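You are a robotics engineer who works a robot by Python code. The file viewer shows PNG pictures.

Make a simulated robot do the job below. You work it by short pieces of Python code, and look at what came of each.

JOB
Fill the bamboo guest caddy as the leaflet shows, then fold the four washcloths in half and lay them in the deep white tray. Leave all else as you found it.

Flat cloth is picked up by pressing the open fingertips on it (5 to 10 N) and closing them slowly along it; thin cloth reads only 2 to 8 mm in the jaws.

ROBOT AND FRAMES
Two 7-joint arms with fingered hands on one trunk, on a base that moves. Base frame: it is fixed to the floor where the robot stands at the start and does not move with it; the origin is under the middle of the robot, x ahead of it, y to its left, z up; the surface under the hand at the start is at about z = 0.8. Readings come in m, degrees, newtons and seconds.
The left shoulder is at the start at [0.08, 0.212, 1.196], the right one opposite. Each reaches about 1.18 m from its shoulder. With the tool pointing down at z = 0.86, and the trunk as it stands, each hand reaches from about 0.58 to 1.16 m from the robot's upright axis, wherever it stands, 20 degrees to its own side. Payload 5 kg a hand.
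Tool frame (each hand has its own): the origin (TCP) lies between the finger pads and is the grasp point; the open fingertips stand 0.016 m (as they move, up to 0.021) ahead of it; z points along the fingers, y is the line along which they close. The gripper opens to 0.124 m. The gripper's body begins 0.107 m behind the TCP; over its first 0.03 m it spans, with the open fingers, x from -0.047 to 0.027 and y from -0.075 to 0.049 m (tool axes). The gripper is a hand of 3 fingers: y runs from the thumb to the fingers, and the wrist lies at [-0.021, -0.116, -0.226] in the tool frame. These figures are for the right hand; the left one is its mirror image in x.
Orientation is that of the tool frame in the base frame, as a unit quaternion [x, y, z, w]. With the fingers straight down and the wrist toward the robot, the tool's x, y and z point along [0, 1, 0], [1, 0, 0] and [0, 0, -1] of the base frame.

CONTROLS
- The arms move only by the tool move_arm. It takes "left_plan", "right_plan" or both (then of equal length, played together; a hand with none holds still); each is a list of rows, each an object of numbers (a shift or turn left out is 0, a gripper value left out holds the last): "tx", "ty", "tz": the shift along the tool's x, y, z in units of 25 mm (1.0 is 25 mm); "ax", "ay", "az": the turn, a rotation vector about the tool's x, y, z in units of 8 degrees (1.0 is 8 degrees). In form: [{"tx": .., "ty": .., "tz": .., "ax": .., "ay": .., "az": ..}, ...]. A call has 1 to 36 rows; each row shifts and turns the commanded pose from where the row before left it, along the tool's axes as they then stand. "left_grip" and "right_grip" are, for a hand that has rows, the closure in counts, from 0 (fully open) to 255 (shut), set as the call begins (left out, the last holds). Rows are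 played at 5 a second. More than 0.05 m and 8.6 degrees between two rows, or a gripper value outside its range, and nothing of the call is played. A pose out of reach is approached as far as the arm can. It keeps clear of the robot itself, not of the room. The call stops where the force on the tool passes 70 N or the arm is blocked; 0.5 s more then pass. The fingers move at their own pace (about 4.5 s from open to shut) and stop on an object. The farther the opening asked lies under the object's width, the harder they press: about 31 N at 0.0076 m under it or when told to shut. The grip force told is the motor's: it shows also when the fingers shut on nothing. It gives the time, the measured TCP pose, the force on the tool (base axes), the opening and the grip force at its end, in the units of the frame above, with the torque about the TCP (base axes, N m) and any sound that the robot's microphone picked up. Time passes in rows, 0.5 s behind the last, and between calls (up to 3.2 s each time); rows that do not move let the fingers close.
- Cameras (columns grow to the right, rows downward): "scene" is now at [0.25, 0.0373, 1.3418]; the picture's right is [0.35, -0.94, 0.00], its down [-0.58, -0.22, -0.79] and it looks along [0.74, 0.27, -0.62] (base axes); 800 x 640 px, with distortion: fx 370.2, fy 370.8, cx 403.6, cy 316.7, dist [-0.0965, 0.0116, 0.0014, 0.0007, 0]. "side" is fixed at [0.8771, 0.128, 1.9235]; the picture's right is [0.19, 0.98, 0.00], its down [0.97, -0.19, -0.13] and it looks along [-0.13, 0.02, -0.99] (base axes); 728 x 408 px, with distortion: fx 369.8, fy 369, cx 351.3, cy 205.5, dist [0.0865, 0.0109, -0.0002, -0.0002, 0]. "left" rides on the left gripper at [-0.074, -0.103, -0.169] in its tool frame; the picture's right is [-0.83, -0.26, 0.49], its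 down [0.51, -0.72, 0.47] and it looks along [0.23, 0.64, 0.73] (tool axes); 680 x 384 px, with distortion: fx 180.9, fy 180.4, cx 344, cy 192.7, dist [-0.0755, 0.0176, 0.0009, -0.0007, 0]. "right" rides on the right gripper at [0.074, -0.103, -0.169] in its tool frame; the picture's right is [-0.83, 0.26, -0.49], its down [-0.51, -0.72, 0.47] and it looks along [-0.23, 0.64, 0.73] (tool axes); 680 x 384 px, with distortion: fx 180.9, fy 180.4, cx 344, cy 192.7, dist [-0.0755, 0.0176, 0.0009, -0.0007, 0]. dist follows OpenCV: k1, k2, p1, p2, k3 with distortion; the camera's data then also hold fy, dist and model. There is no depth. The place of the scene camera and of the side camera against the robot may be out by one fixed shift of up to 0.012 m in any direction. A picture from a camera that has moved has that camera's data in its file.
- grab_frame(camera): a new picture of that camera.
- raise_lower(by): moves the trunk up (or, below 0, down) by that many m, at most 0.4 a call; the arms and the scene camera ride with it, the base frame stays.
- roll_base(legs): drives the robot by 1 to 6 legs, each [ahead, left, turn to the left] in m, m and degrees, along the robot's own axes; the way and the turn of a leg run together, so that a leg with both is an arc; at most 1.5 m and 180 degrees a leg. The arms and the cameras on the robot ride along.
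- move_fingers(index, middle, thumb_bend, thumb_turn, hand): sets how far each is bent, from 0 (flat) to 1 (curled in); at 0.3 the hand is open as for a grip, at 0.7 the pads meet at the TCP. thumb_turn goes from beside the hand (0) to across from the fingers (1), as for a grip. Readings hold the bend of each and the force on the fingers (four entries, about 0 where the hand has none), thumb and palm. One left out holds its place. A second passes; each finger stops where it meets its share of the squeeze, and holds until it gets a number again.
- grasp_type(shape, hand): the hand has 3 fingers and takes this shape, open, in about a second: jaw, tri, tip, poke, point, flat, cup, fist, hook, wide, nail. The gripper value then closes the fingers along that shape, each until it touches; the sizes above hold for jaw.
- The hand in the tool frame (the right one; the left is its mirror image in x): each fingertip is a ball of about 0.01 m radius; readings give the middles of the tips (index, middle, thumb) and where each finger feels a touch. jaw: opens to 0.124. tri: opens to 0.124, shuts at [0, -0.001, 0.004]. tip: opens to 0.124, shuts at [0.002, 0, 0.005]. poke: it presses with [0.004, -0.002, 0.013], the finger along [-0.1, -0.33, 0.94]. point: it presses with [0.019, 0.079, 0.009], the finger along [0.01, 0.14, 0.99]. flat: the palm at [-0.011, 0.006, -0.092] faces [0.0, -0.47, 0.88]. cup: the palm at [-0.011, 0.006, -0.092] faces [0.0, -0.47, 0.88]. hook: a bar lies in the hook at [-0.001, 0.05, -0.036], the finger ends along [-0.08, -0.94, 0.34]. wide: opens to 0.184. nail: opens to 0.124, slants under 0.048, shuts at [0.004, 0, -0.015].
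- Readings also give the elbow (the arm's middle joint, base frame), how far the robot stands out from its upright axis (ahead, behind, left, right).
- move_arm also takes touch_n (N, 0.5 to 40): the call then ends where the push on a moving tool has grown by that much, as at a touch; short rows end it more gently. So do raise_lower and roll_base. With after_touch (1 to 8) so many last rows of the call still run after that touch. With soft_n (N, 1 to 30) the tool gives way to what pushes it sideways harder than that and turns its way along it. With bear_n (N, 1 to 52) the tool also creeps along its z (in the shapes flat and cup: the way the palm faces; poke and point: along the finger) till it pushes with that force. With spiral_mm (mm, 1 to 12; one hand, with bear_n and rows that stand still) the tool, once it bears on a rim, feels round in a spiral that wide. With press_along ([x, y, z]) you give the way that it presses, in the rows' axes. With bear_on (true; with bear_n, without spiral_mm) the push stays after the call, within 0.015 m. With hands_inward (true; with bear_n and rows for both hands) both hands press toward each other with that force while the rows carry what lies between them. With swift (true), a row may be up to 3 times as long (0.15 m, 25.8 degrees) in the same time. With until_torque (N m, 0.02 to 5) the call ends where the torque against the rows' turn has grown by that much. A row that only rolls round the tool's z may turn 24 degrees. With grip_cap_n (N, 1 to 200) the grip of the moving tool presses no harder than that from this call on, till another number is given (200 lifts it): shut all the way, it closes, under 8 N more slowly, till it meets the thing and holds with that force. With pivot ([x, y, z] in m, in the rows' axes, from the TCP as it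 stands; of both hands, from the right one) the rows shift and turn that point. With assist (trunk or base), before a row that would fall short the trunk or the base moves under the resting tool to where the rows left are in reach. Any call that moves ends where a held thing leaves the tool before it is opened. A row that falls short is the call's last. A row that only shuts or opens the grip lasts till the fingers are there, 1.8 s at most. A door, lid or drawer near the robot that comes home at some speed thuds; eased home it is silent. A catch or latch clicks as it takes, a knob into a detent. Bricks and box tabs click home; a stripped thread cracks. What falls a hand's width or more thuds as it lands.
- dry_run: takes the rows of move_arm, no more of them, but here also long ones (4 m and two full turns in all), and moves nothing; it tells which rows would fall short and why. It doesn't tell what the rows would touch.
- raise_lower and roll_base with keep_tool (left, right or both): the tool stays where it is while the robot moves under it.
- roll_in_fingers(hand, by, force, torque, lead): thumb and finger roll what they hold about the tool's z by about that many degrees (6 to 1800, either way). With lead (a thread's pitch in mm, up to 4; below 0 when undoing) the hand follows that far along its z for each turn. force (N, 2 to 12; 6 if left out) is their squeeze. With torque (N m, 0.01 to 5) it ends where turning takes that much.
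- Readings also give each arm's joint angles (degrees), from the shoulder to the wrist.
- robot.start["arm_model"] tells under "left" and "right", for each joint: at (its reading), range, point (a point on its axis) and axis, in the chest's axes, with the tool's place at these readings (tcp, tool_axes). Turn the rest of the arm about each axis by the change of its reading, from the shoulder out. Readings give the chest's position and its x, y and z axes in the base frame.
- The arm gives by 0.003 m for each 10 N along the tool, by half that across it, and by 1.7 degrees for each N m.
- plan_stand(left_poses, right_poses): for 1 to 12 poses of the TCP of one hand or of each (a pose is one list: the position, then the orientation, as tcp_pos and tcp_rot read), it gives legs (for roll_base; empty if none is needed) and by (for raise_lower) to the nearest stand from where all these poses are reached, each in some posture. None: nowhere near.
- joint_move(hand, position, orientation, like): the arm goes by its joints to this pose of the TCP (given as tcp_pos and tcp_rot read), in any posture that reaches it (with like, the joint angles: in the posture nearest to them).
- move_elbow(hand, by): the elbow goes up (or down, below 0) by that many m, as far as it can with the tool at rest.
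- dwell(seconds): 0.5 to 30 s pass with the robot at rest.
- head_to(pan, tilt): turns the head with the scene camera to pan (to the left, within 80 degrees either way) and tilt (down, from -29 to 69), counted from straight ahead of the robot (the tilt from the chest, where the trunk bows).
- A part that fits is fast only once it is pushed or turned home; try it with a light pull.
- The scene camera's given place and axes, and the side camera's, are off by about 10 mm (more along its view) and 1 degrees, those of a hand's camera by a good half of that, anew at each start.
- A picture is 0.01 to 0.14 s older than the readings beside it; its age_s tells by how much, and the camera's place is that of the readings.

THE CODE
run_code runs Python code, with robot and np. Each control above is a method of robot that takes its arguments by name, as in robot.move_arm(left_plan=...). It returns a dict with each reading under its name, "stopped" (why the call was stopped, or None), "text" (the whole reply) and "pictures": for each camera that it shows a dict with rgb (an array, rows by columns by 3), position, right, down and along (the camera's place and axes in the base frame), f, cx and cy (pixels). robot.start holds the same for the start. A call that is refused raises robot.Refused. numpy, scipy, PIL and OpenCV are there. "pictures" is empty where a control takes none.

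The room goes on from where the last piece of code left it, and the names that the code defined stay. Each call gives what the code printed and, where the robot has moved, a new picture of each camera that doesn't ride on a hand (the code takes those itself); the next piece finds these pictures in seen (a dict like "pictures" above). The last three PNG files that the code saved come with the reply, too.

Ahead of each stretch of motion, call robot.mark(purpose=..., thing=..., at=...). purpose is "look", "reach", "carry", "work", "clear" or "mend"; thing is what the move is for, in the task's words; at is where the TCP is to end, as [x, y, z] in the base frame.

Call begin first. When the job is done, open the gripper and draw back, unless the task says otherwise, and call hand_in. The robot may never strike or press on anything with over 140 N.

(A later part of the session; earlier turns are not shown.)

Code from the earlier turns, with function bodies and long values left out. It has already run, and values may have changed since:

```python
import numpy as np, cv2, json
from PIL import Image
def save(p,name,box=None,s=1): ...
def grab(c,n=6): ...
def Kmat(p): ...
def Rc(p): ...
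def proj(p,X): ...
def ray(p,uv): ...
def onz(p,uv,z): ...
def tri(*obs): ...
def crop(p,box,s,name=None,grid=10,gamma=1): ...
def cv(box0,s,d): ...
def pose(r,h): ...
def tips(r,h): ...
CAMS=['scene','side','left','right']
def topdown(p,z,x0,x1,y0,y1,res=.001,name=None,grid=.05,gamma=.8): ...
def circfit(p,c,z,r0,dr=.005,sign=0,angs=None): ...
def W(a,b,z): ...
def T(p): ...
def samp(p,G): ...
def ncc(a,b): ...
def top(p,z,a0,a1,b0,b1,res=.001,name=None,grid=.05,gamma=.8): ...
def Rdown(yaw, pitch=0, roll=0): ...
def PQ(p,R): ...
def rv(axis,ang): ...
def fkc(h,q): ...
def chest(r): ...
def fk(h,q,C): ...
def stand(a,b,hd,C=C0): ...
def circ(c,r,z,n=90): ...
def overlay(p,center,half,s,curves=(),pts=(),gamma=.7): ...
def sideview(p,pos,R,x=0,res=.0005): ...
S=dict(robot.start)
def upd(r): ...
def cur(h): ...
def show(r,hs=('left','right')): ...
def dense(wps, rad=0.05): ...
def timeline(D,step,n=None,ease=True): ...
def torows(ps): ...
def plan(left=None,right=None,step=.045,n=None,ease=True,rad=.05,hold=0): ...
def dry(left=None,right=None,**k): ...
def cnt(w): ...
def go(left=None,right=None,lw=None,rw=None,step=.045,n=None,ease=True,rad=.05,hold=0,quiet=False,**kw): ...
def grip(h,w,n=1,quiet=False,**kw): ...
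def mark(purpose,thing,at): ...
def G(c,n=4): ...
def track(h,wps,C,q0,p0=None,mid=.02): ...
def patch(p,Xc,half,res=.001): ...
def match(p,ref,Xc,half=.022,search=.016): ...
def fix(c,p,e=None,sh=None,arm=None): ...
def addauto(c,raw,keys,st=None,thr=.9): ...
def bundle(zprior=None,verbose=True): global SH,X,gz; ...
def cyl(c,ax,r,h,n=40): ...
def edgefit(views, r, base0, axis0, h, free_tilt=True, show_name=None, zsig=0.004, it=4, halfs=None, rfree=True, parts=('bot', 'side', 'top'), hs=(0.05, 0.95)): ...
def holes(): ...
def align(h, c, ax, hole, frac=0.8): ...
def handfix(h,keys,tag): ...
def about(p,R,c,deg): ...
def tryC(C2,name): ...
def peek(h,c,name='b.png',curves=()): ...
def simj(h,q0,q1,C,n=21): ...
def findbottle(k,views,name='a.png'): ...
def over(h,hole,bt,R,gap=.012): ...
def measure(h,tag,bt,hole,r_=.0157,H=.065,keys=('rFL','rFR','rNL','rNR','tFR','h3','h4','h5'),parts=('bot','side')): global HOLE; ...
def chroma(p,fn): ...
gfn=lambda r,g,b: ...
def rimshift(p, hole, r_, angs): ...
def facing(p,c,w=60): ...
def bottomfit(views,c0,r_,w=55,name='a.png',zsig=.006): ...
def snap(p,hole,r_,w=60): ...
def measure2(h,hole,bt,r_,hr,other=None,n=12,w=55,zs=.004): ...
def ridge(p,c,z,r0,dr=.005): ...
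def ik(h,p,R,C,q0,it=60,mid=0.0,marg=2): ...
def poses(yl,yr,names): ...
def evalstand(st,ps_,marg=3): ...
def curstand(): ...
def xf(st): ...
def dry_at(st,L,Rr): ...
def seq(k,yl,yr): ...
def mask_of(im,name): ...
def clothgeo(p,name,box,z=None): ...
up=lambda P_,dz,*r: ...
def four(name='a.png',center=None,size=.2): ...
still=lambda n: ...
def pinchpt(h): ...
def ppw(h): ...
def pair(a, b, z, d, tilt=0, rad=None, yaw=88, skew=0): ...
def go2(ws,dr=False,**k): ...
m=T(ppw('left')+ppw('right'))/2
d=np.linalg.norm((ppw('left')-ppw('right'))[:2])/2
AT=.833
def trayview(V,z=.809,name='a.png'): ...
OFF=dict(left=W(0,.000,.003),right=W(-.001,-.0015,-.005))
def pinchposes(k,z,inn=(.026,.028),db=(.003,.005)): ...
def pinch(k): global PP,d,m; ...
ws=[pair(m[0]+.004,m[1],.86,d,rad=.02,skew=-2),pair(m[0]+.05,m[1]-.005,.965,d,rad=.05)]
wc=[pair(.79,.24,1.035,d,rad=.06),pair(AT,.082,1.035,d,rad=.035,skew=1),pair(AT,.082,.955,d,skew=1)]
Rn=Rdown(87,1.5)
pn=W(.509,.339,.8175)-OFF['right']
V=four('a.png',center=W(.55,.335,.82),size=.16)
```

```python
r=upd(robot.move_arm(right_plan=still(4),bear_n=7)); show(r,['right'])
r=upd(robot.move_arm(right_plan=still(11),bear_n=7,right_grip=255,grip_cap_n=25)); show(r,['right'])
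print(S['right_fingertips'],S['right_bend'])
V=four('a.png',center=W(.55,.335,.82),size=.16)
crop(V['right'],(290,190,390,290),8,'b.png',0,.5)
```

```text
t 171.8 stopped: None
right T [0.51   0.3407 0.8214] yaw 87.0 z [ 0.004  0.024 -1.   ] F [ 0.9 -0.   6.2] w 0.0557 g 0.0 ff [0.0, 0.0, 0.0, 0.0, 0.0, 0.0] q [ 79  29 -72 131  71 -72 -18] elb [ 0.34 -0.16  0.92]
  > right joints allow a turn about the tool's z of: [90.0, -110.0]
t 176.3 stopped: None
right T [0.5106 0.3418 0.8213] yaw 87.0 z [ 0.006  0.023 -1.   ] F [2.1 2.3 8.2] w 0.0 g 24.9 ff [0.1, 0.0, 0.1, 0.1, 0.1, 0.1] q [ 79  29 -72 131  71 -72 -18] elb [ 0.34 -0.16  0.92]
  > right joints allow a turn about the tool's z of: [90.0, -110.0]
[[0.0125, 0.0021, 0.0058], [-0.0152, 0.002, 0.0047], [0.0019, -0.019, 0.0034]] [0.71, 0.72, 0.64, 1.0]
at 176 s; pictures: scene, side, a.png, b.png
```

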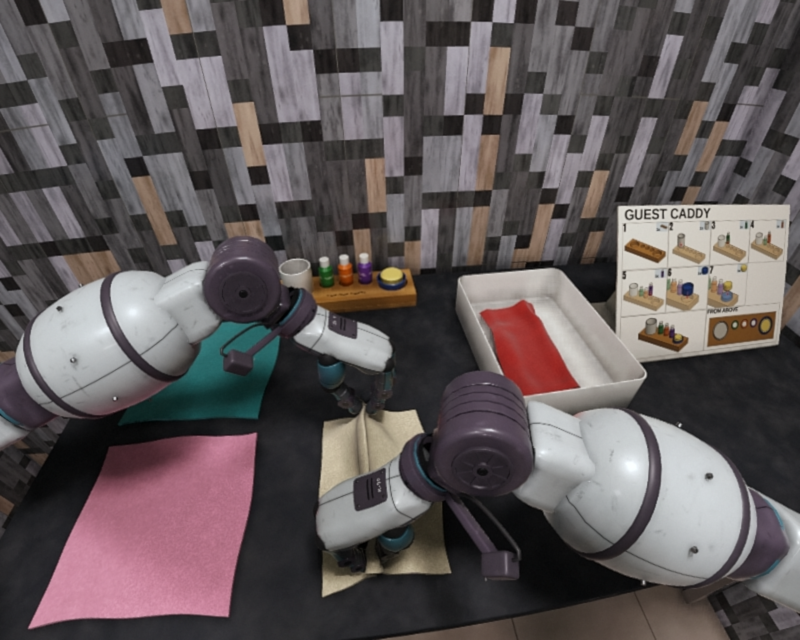

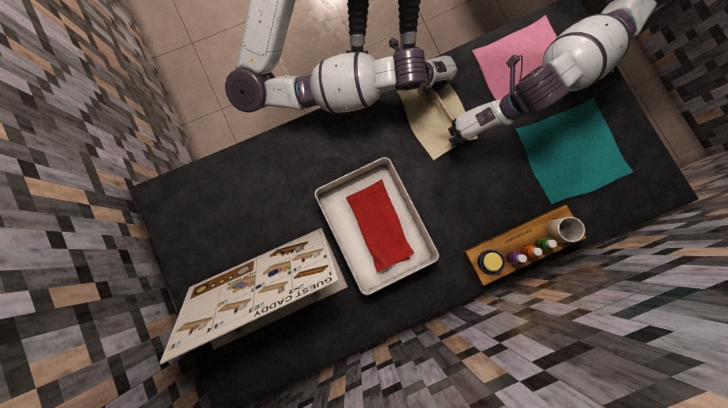

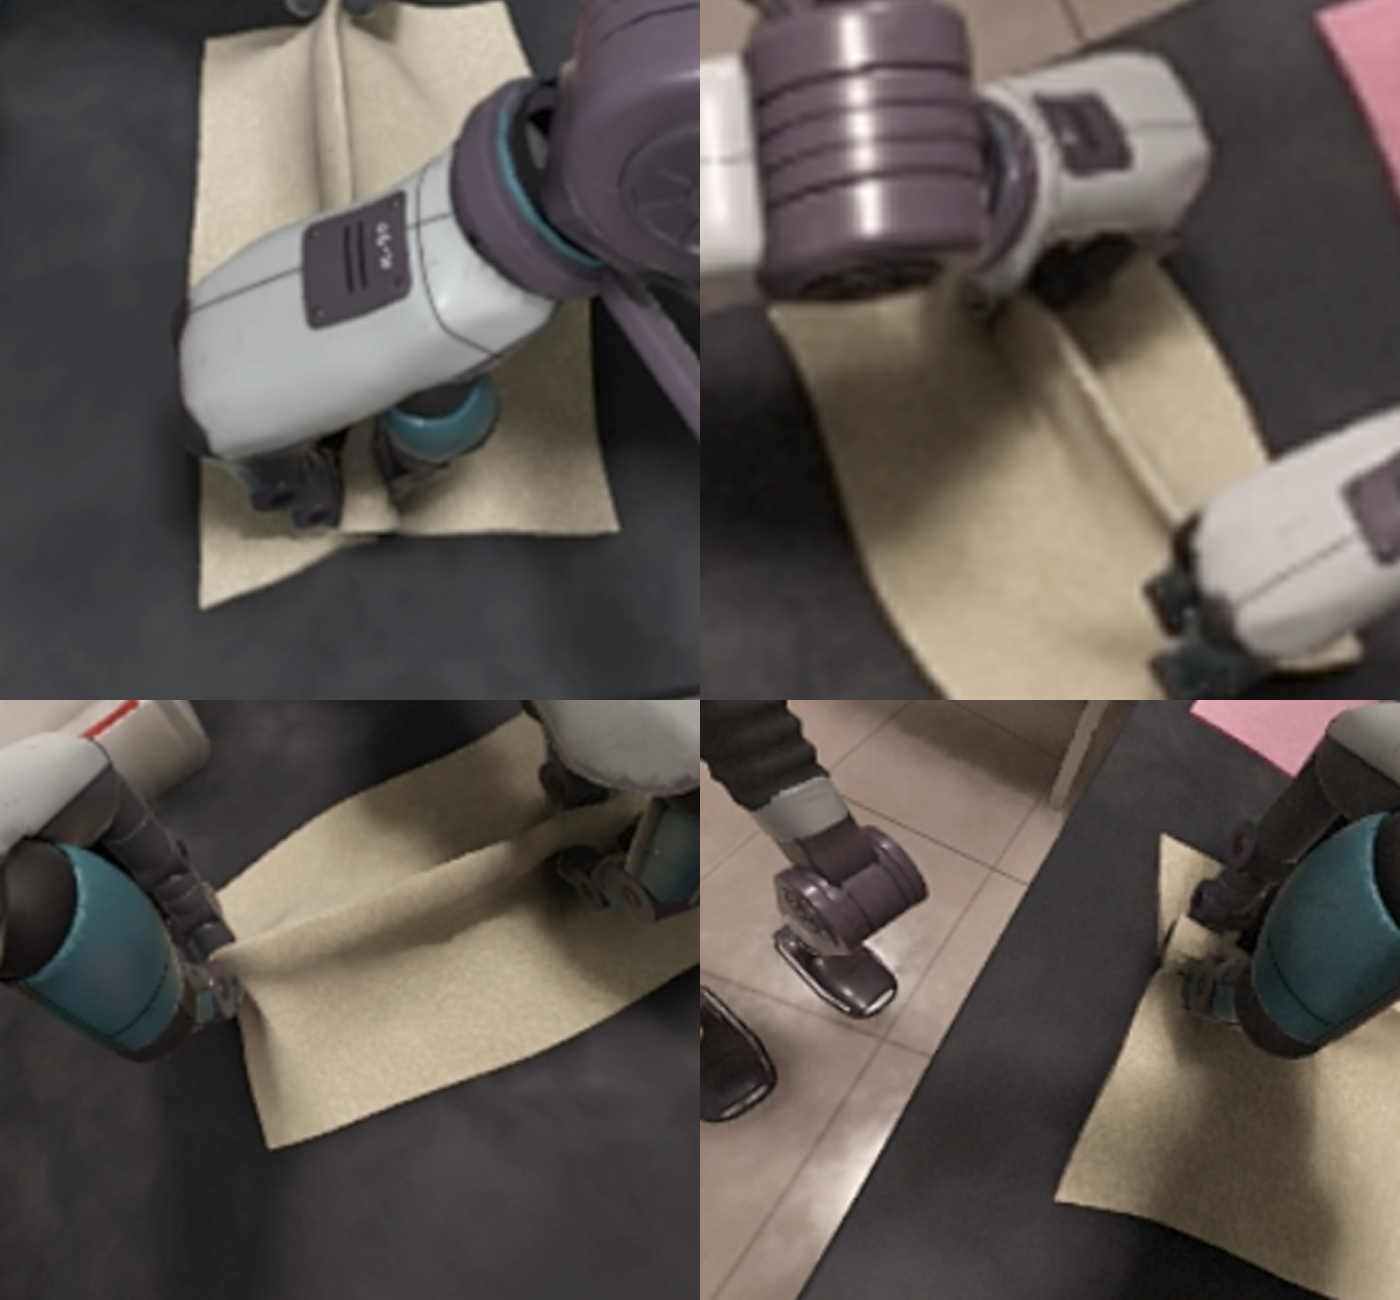

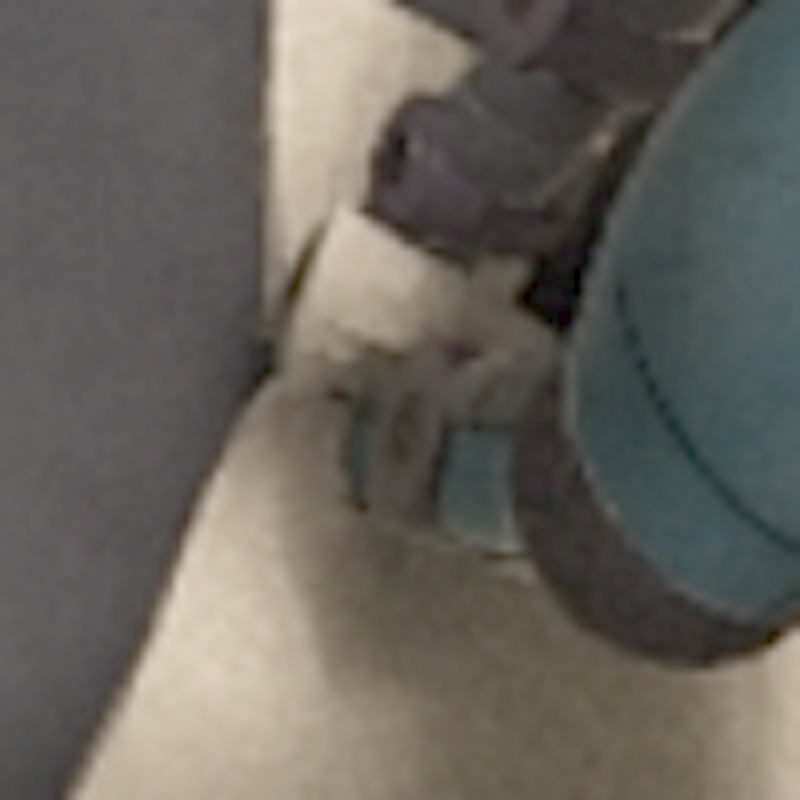

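```python
PP={h:pinchpt(h) for h in('left','right')}; print(PP,T(ppw('left')),T(ppw('right')),np.linalg.norm(ppw('left')-ppw('right')))
def pair2(a,b,z,d,dzr=0,dbr=0,**k):
    o=pair(a,b,z,d,**k); o['right']=(o['right'][0]+W(0,dbr,dzr),)+o['right'][1:]; return o
d=.0955
ws=[pair2(.604,.333,.878,d-.002,dzr=-.03,rad=.015),pair2(.64,.33,.97,d,dzr=-.018)]
go2(ws,dr=True)
mark('work','yellow washcloth',ws[-1]['left'][0])
r=go2(ws,step=.014)
V=four('a.png',center=W(.62,.33,.90))
```

```text
{'left': array([ 0.    , -0.0046,  0.004 ]), 'right': array([ 0.    , -0.0085,  0.004 ])} [0.6962 0.3327 0.8688] [0.5092 0.3319 0.8121] 0.19541457194585757
dry 5 rows: every row is in reach
left fingertips at the last pose, as now bent (base frame): [[0.628, 0.486, 0.966], [0.647, 0.498, 0.966], [0.627, 0.509, 0.969]]
right fingertips at the last pose, as now bent (base frame): [[0.433, 0.462, 0.953], [0.46, 0.468, 0.953], [0.448, 0.444, 0.955]]
t 179.6 stopped: None
left T [0.7359 0.3245 0.971 ] yaw -88.0 z [ 0.002 -0.022 -1.   ] F [-0.1  0.  -0.1] w 0.0017 g 24.7 ff [0.0, 0.1, 0.0, 0.0, 0.0, 0.0] q [ 72  57 -32 125  86 -78 -12] elb [0.62 0.83 1.01]
right T [0.5458 0.3385 0.9587] yaw 87.9 z [-0.007  0.023 -1.   ] F [ 0.2 -0.4 -0.1] w 0.0 g 24.8 ff [0.1, 0.0, 0.0, 0.0, 0.0, 0.0] q [ 90  24 -63 130  86 -80 -13] elb [ 0.42 -0.15  0.99]
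  > left joints allow a turn about the tool's z of: [180.0, -160.0]
  > right joints allow a turn about the tool's z of: [150.0, -110.0]
at 181 s; pictures: scene, side, a.png
```

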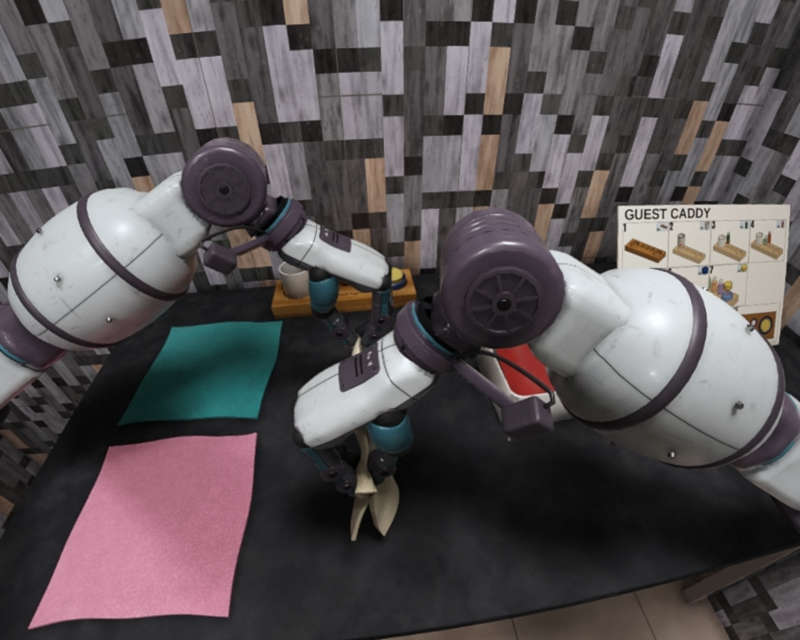

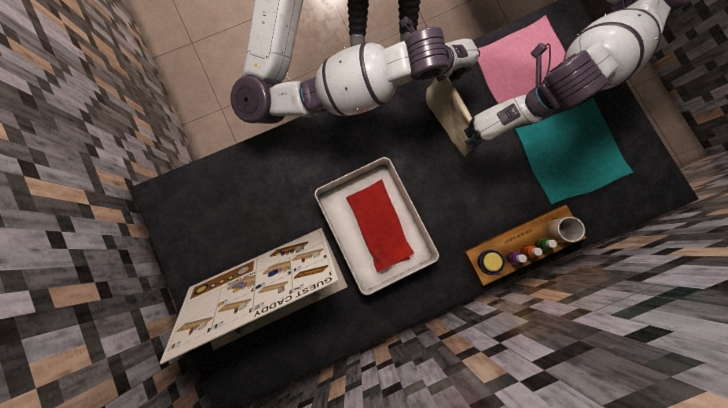

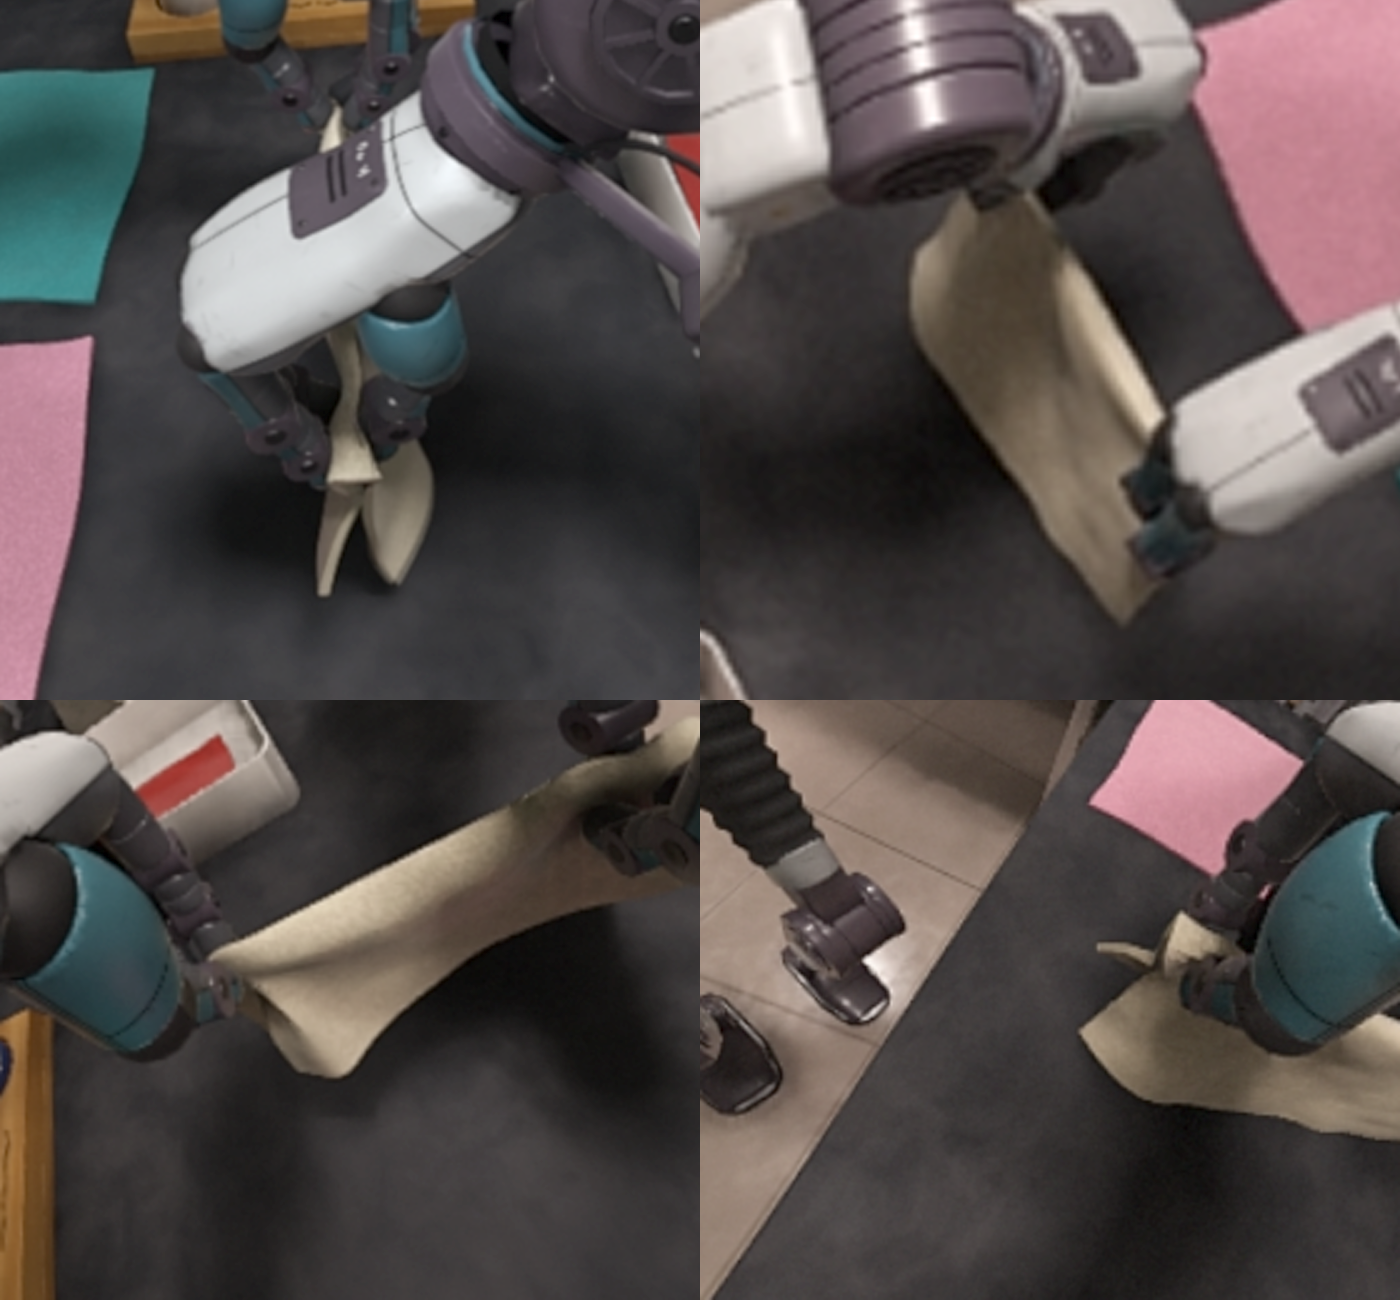

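```python
V={c:G(c,8) for c in CAMS}
for nm,a,b in[('near left half',(354,541),(298.8,228.4)),('near right half',(384,537),(291.6,262.8))]:
    Q,e=tri((V['scene'],a),(V['right'],b)); print(nm,T(Q),e,'dist to pinch',np.linalg.norm(Q-ppw('right')))
print(T(ppw('left')),T(ppw('right')))
Image.fromarray(np.hstack([crop(V['scene'],(320,440,420,560),6,None,10,.6),crop(V['right'],(270,190,390,310),6,None,10,.6)])).save('a.png')
Image.fromarray(np.hstack([crop(V['side'],(415,65,515,175),6,None,10,.6),crop(V['left'],(320,190,450,300),6,None,10,.6)])).save('b.png')
crop(V['right'],(260,170,680,384),3.3,'c.png',20,.6)
```

```text
near left half [0.5042 0.3502 0.8799] [0.0014, 0.0014] dist to pinch 0.08324817462036702
near right half [0.5217 0.3173 0.8285] [0.0015, 0.0015] dist to pinch 0.12363898182897715
[0.7358 0.3289 0.9699] [0.5445 0.3286 0.9495]
at 181 s; pictures: a.png, b.png, c.png
```

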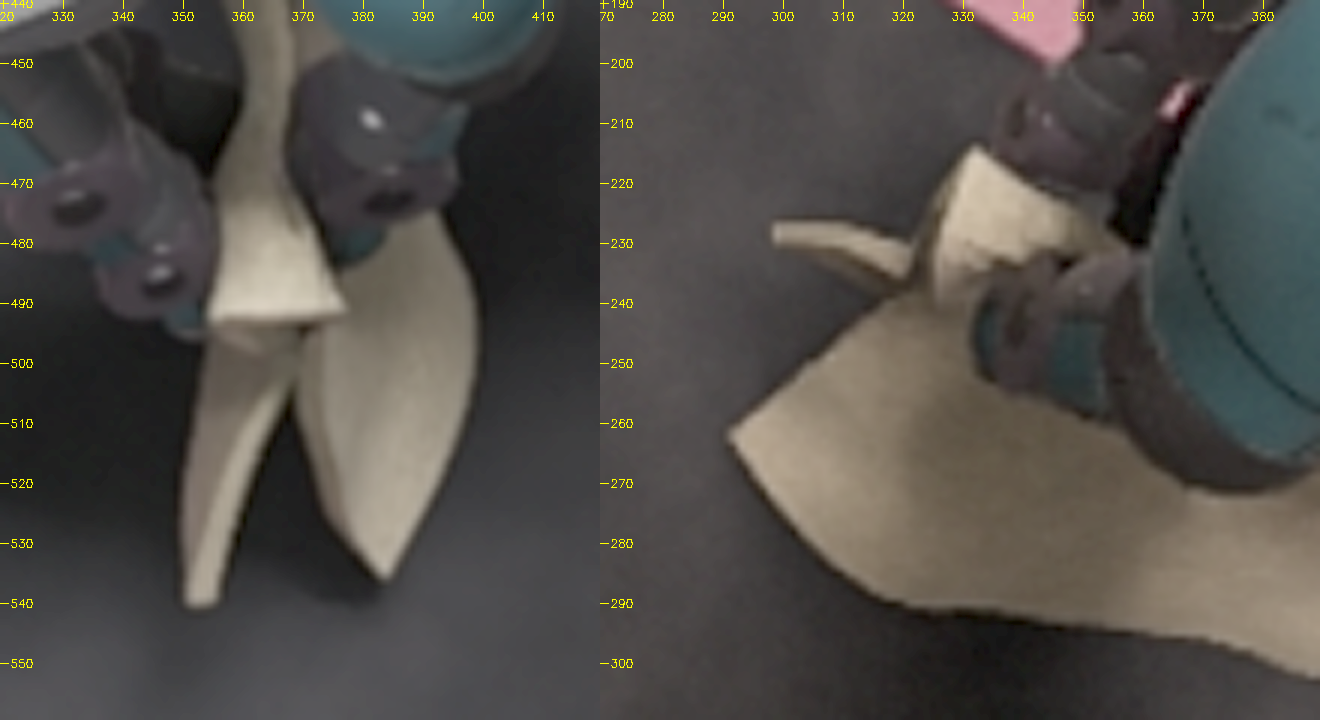

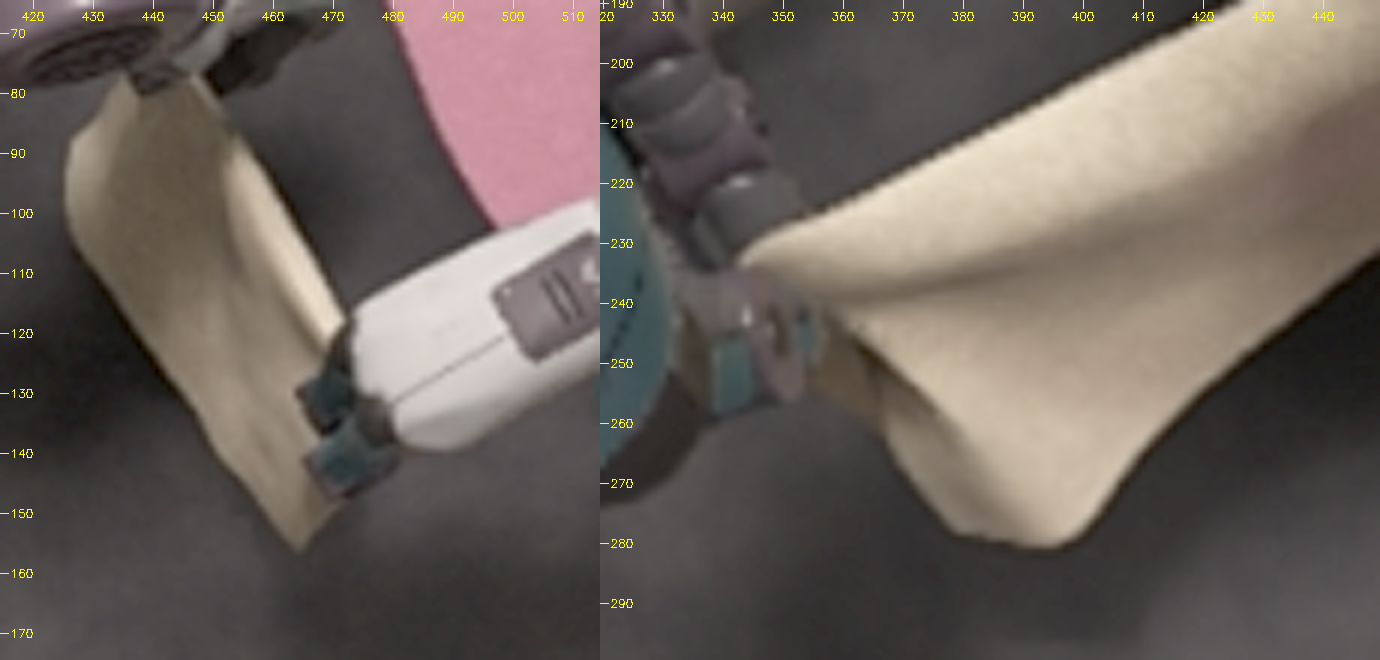

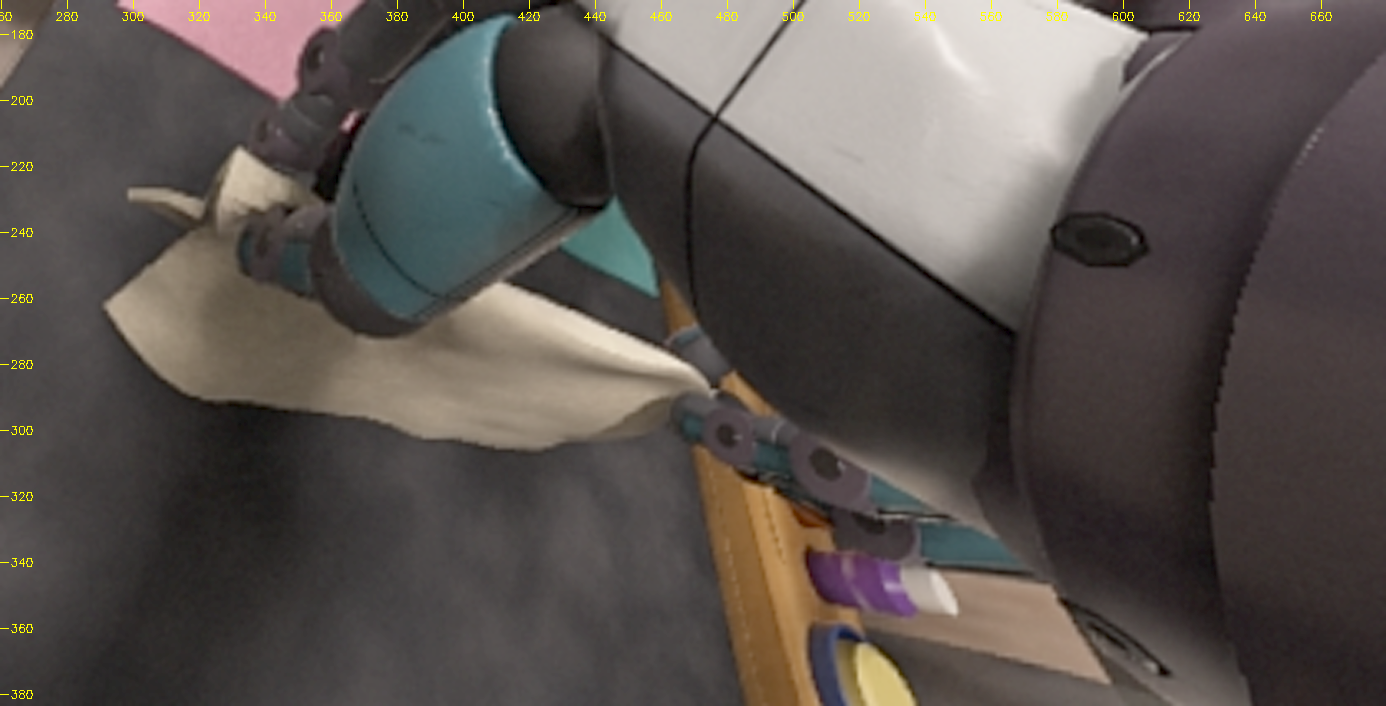

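```python
d=.0945
def two(L_,R_,rad=None,a=AT):
    o=dict(left=pair(a,*L_,d,rad=rad,skew=0)['left'],right=pair(a,*R_,d,rad=rad,skew=0)['right']); return o
wc=[two((.24,1.06),(.24,1.03),.06,.80),two((.084,1.062),(.082,1.03),.035),two((.084,.97),(.082,.937))]
wl=[two((.074,.918),(.055,.885),.015),two((.02,.868),(.03,.853),.02),two((-.028,.83),(.008,.83))]
go2(wc+wl,dr=True)
mark('carry','yellow washcloth',wl[-1]['left'][0])
r=go2(wc,step=.028)
V=four(center=W(AT,0.02,.87))
```

```text
dry 16 rows: every row is in reach
left fingertips at the last pose, as now bent (base frame): [[0.903, 0.188, 0.827], [0.922, 0.199, 0.827], [0.902, 0.211, 0.829]]
right fingertips at the last pose, as now bent (base frame): [[0.701, 0.2, 0.833], [0.727, 0.205, 0.834], [0.715, 0.182, 0.834]]
t 184.8 stopped: None
left T [0.9276 0.079  0.9714] yaw -88.0 z [-0.001 -0.03  -1.   ] F [-0.1  0.2 -0.2] w 0.0017 g 25.4 ff [0.0, 0.0, 0.0, 0.0, 0.1, 0.0] q [ 94  24 -46  80  75 -80 -24] elb [0.72 0.55 1.02]
right T [0.7402 0.0913 0.945 ] yaw 87.9 z [ 0.002  0.028 -1.   ] F [ 0.3 -0.2 -0.1] w 0.0 g 25.0 ff [0.1, 0.0, 0.0, 0.0, 0.0, 0.0] q [ 92  32 -54  96  99 -89 -53] elb [ 0.38 -0.21  1.02]
  > left joints allow a turn about the tool's z of: [130.0, -200.0]
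  > right joints allow a turn about the tool's z of: [200.0, -110.0]
at 186 s; pictures: scene, side, a.png
```

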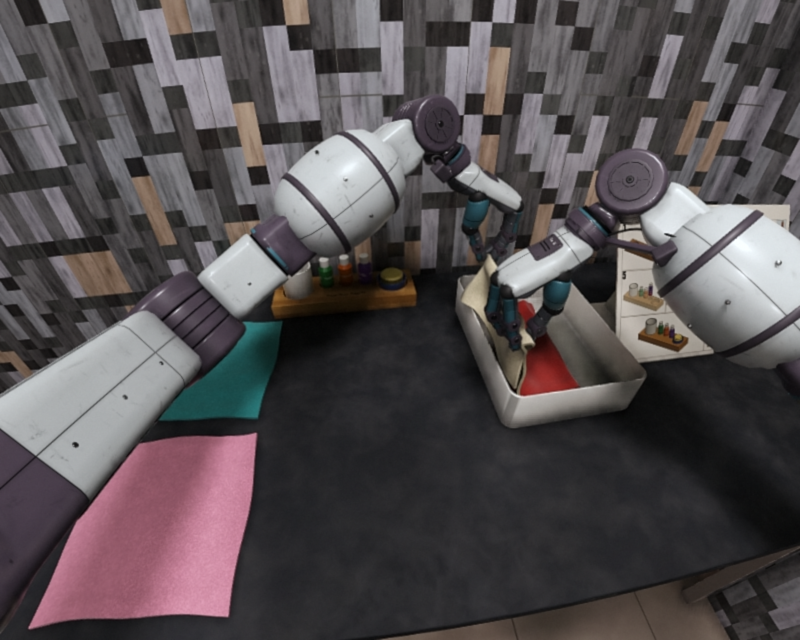

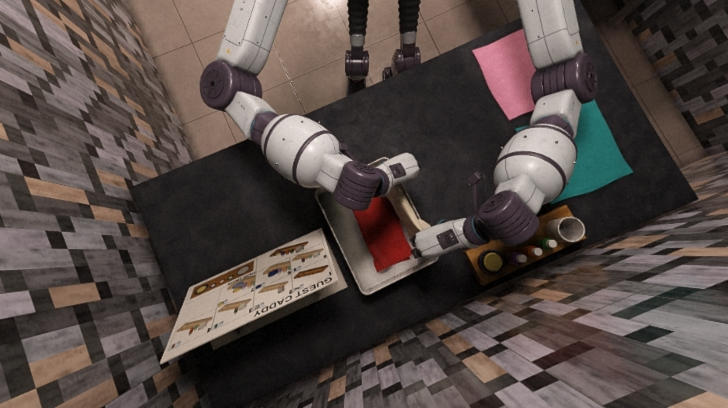

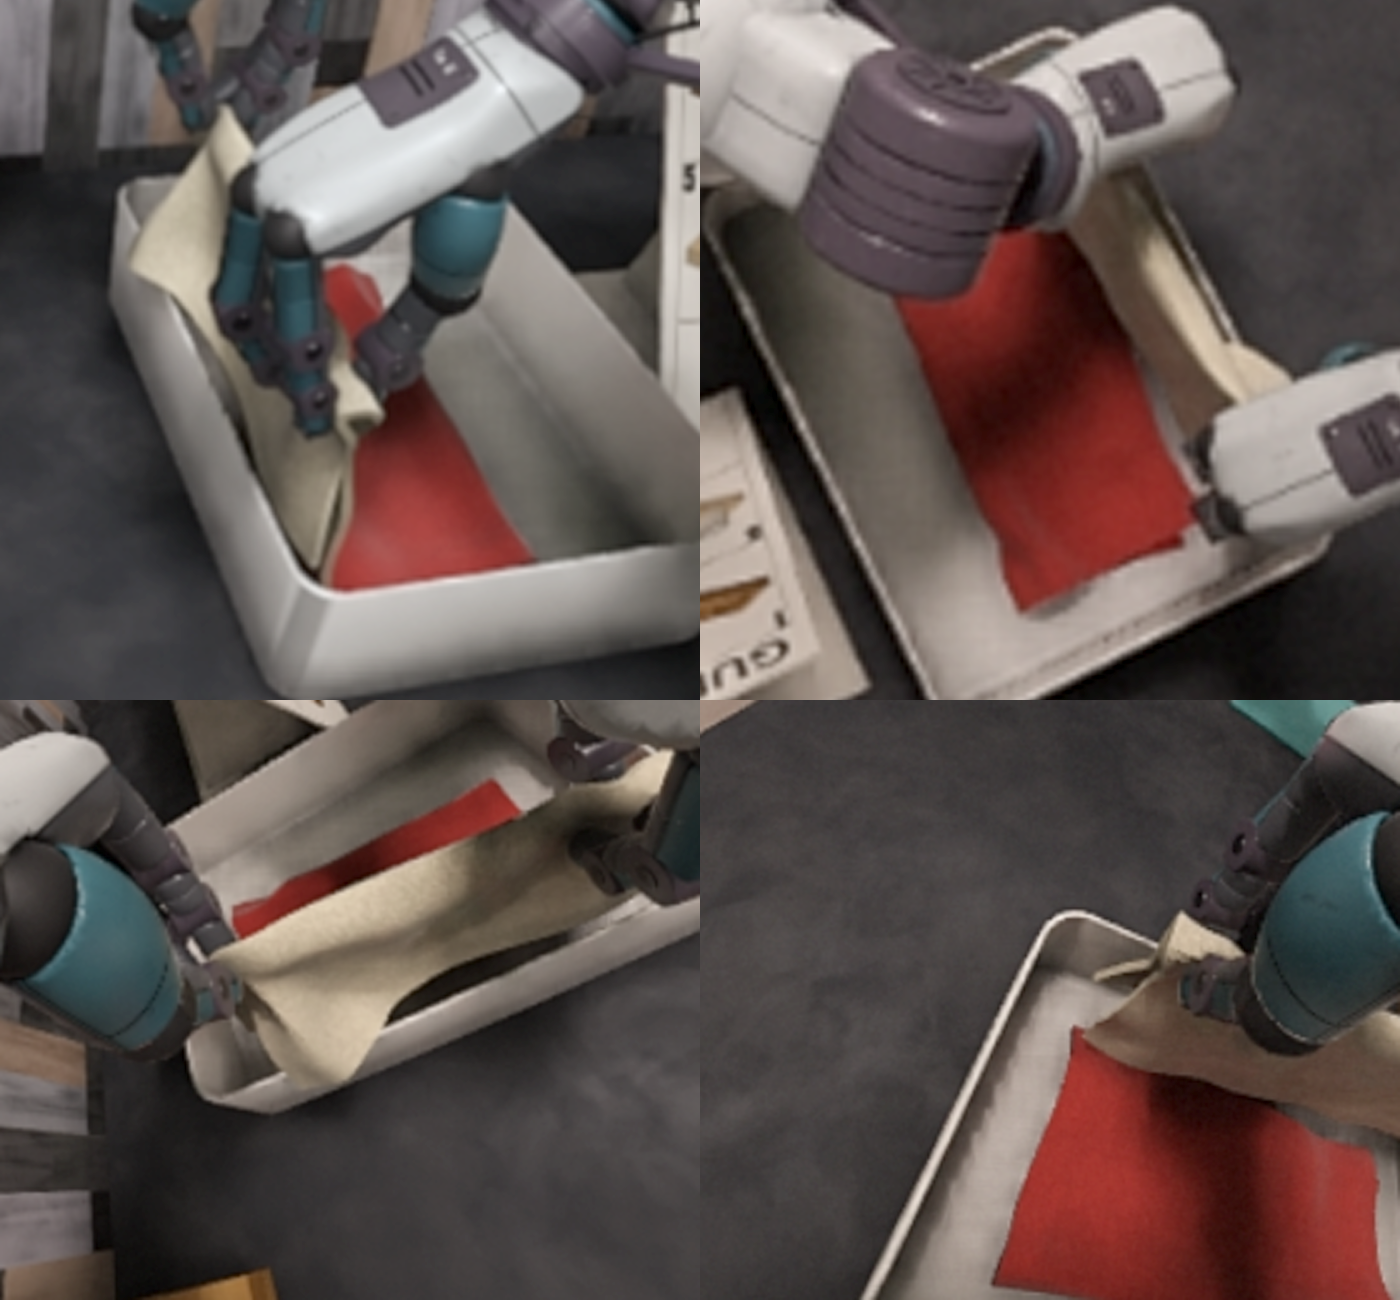

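```python
r=go2([two((.058,.965),(.075,.928),.01),two((.066,.925),(.066,.895))],step=.012)
V=four(center=W(AT,0.02,.86))
```

```text
t 187.5 stopped: None
left T [0.9281 0.0624 0.9258] yaw -88.0 z [-0.001 -0.026 -1.   ] F [-0.   0.2 -0.5] w 0.0017 g 25.0 ff [0.1, 0.0, 0.0, 0.0, 0.0, 0.0] q [ 92  23 -47  78  73 -76 -26] elb [0.72 0.54 1.01]
right T [0.7401 0.0763 0.9047] yaw 87.9 z [ 0.002  0.028 -1.   ] F [0.3 0.1 0.2] w 0.0 g 24.9 ff [0.1, 0.0, 0.0, 0.0, 0.0, 0.0] q [ 90  33 -54  94  98 -88 -56] elb [ 0.36 -0.21  1.  ]
  > left joints allow a turn about the tool's z of: [90.0, -210.0]
  > right joints allow a turn about the tool's z of: [200.0, -100.0]
at 188 s; pictures: scene, side, a.png
```

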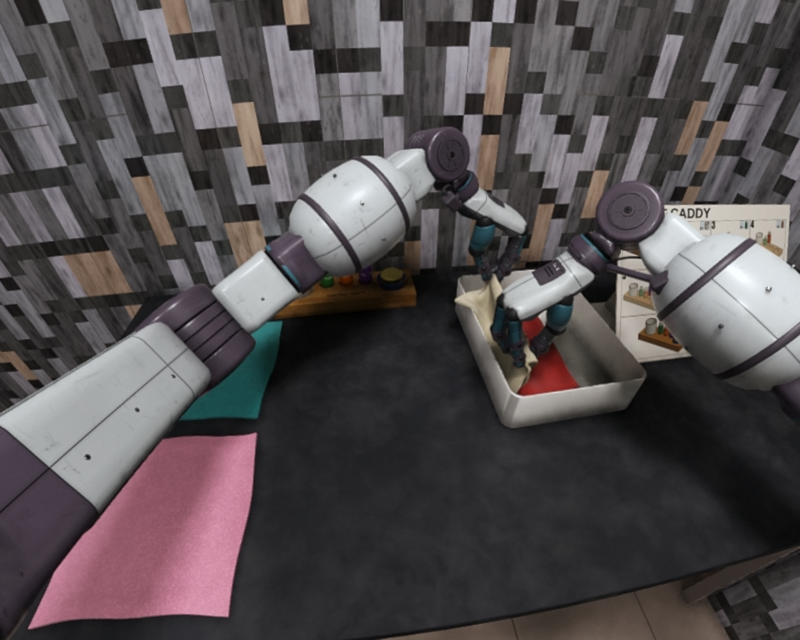

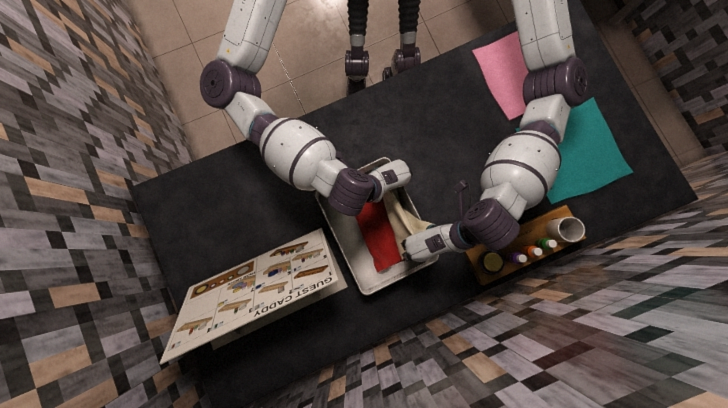

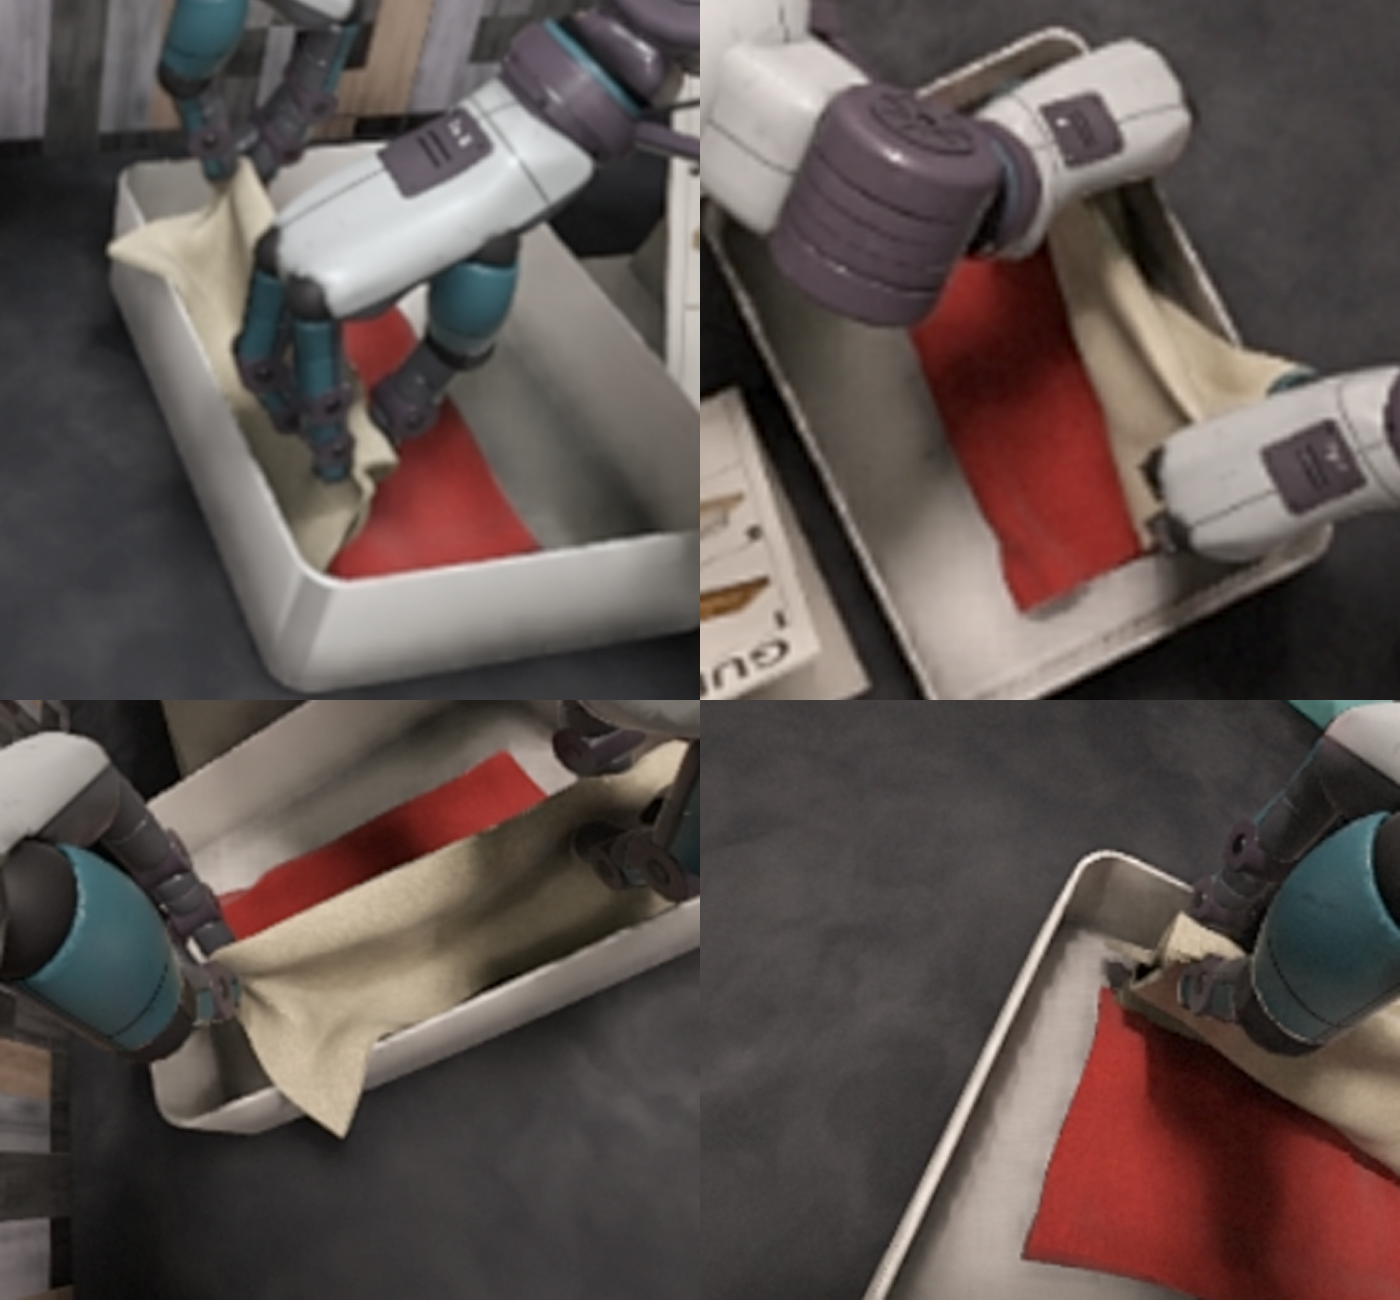

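```python
import inspect
print(d, AT)
print(T(cur('left')[0]), T(cur('right')[0]))
```

```text
0.0945 0.833
[0.9281 0.0624 0.9258] [0.7401 0.0763 0.9047]
at 188 s; pictures: none, as the robot has not moved
```

```python
V=four('a.png',size=.2)
Image.fromarray(V['scene']['rgb']).save('b.png')
```

```text
at 188 s; pictures: a.png, b.png
```

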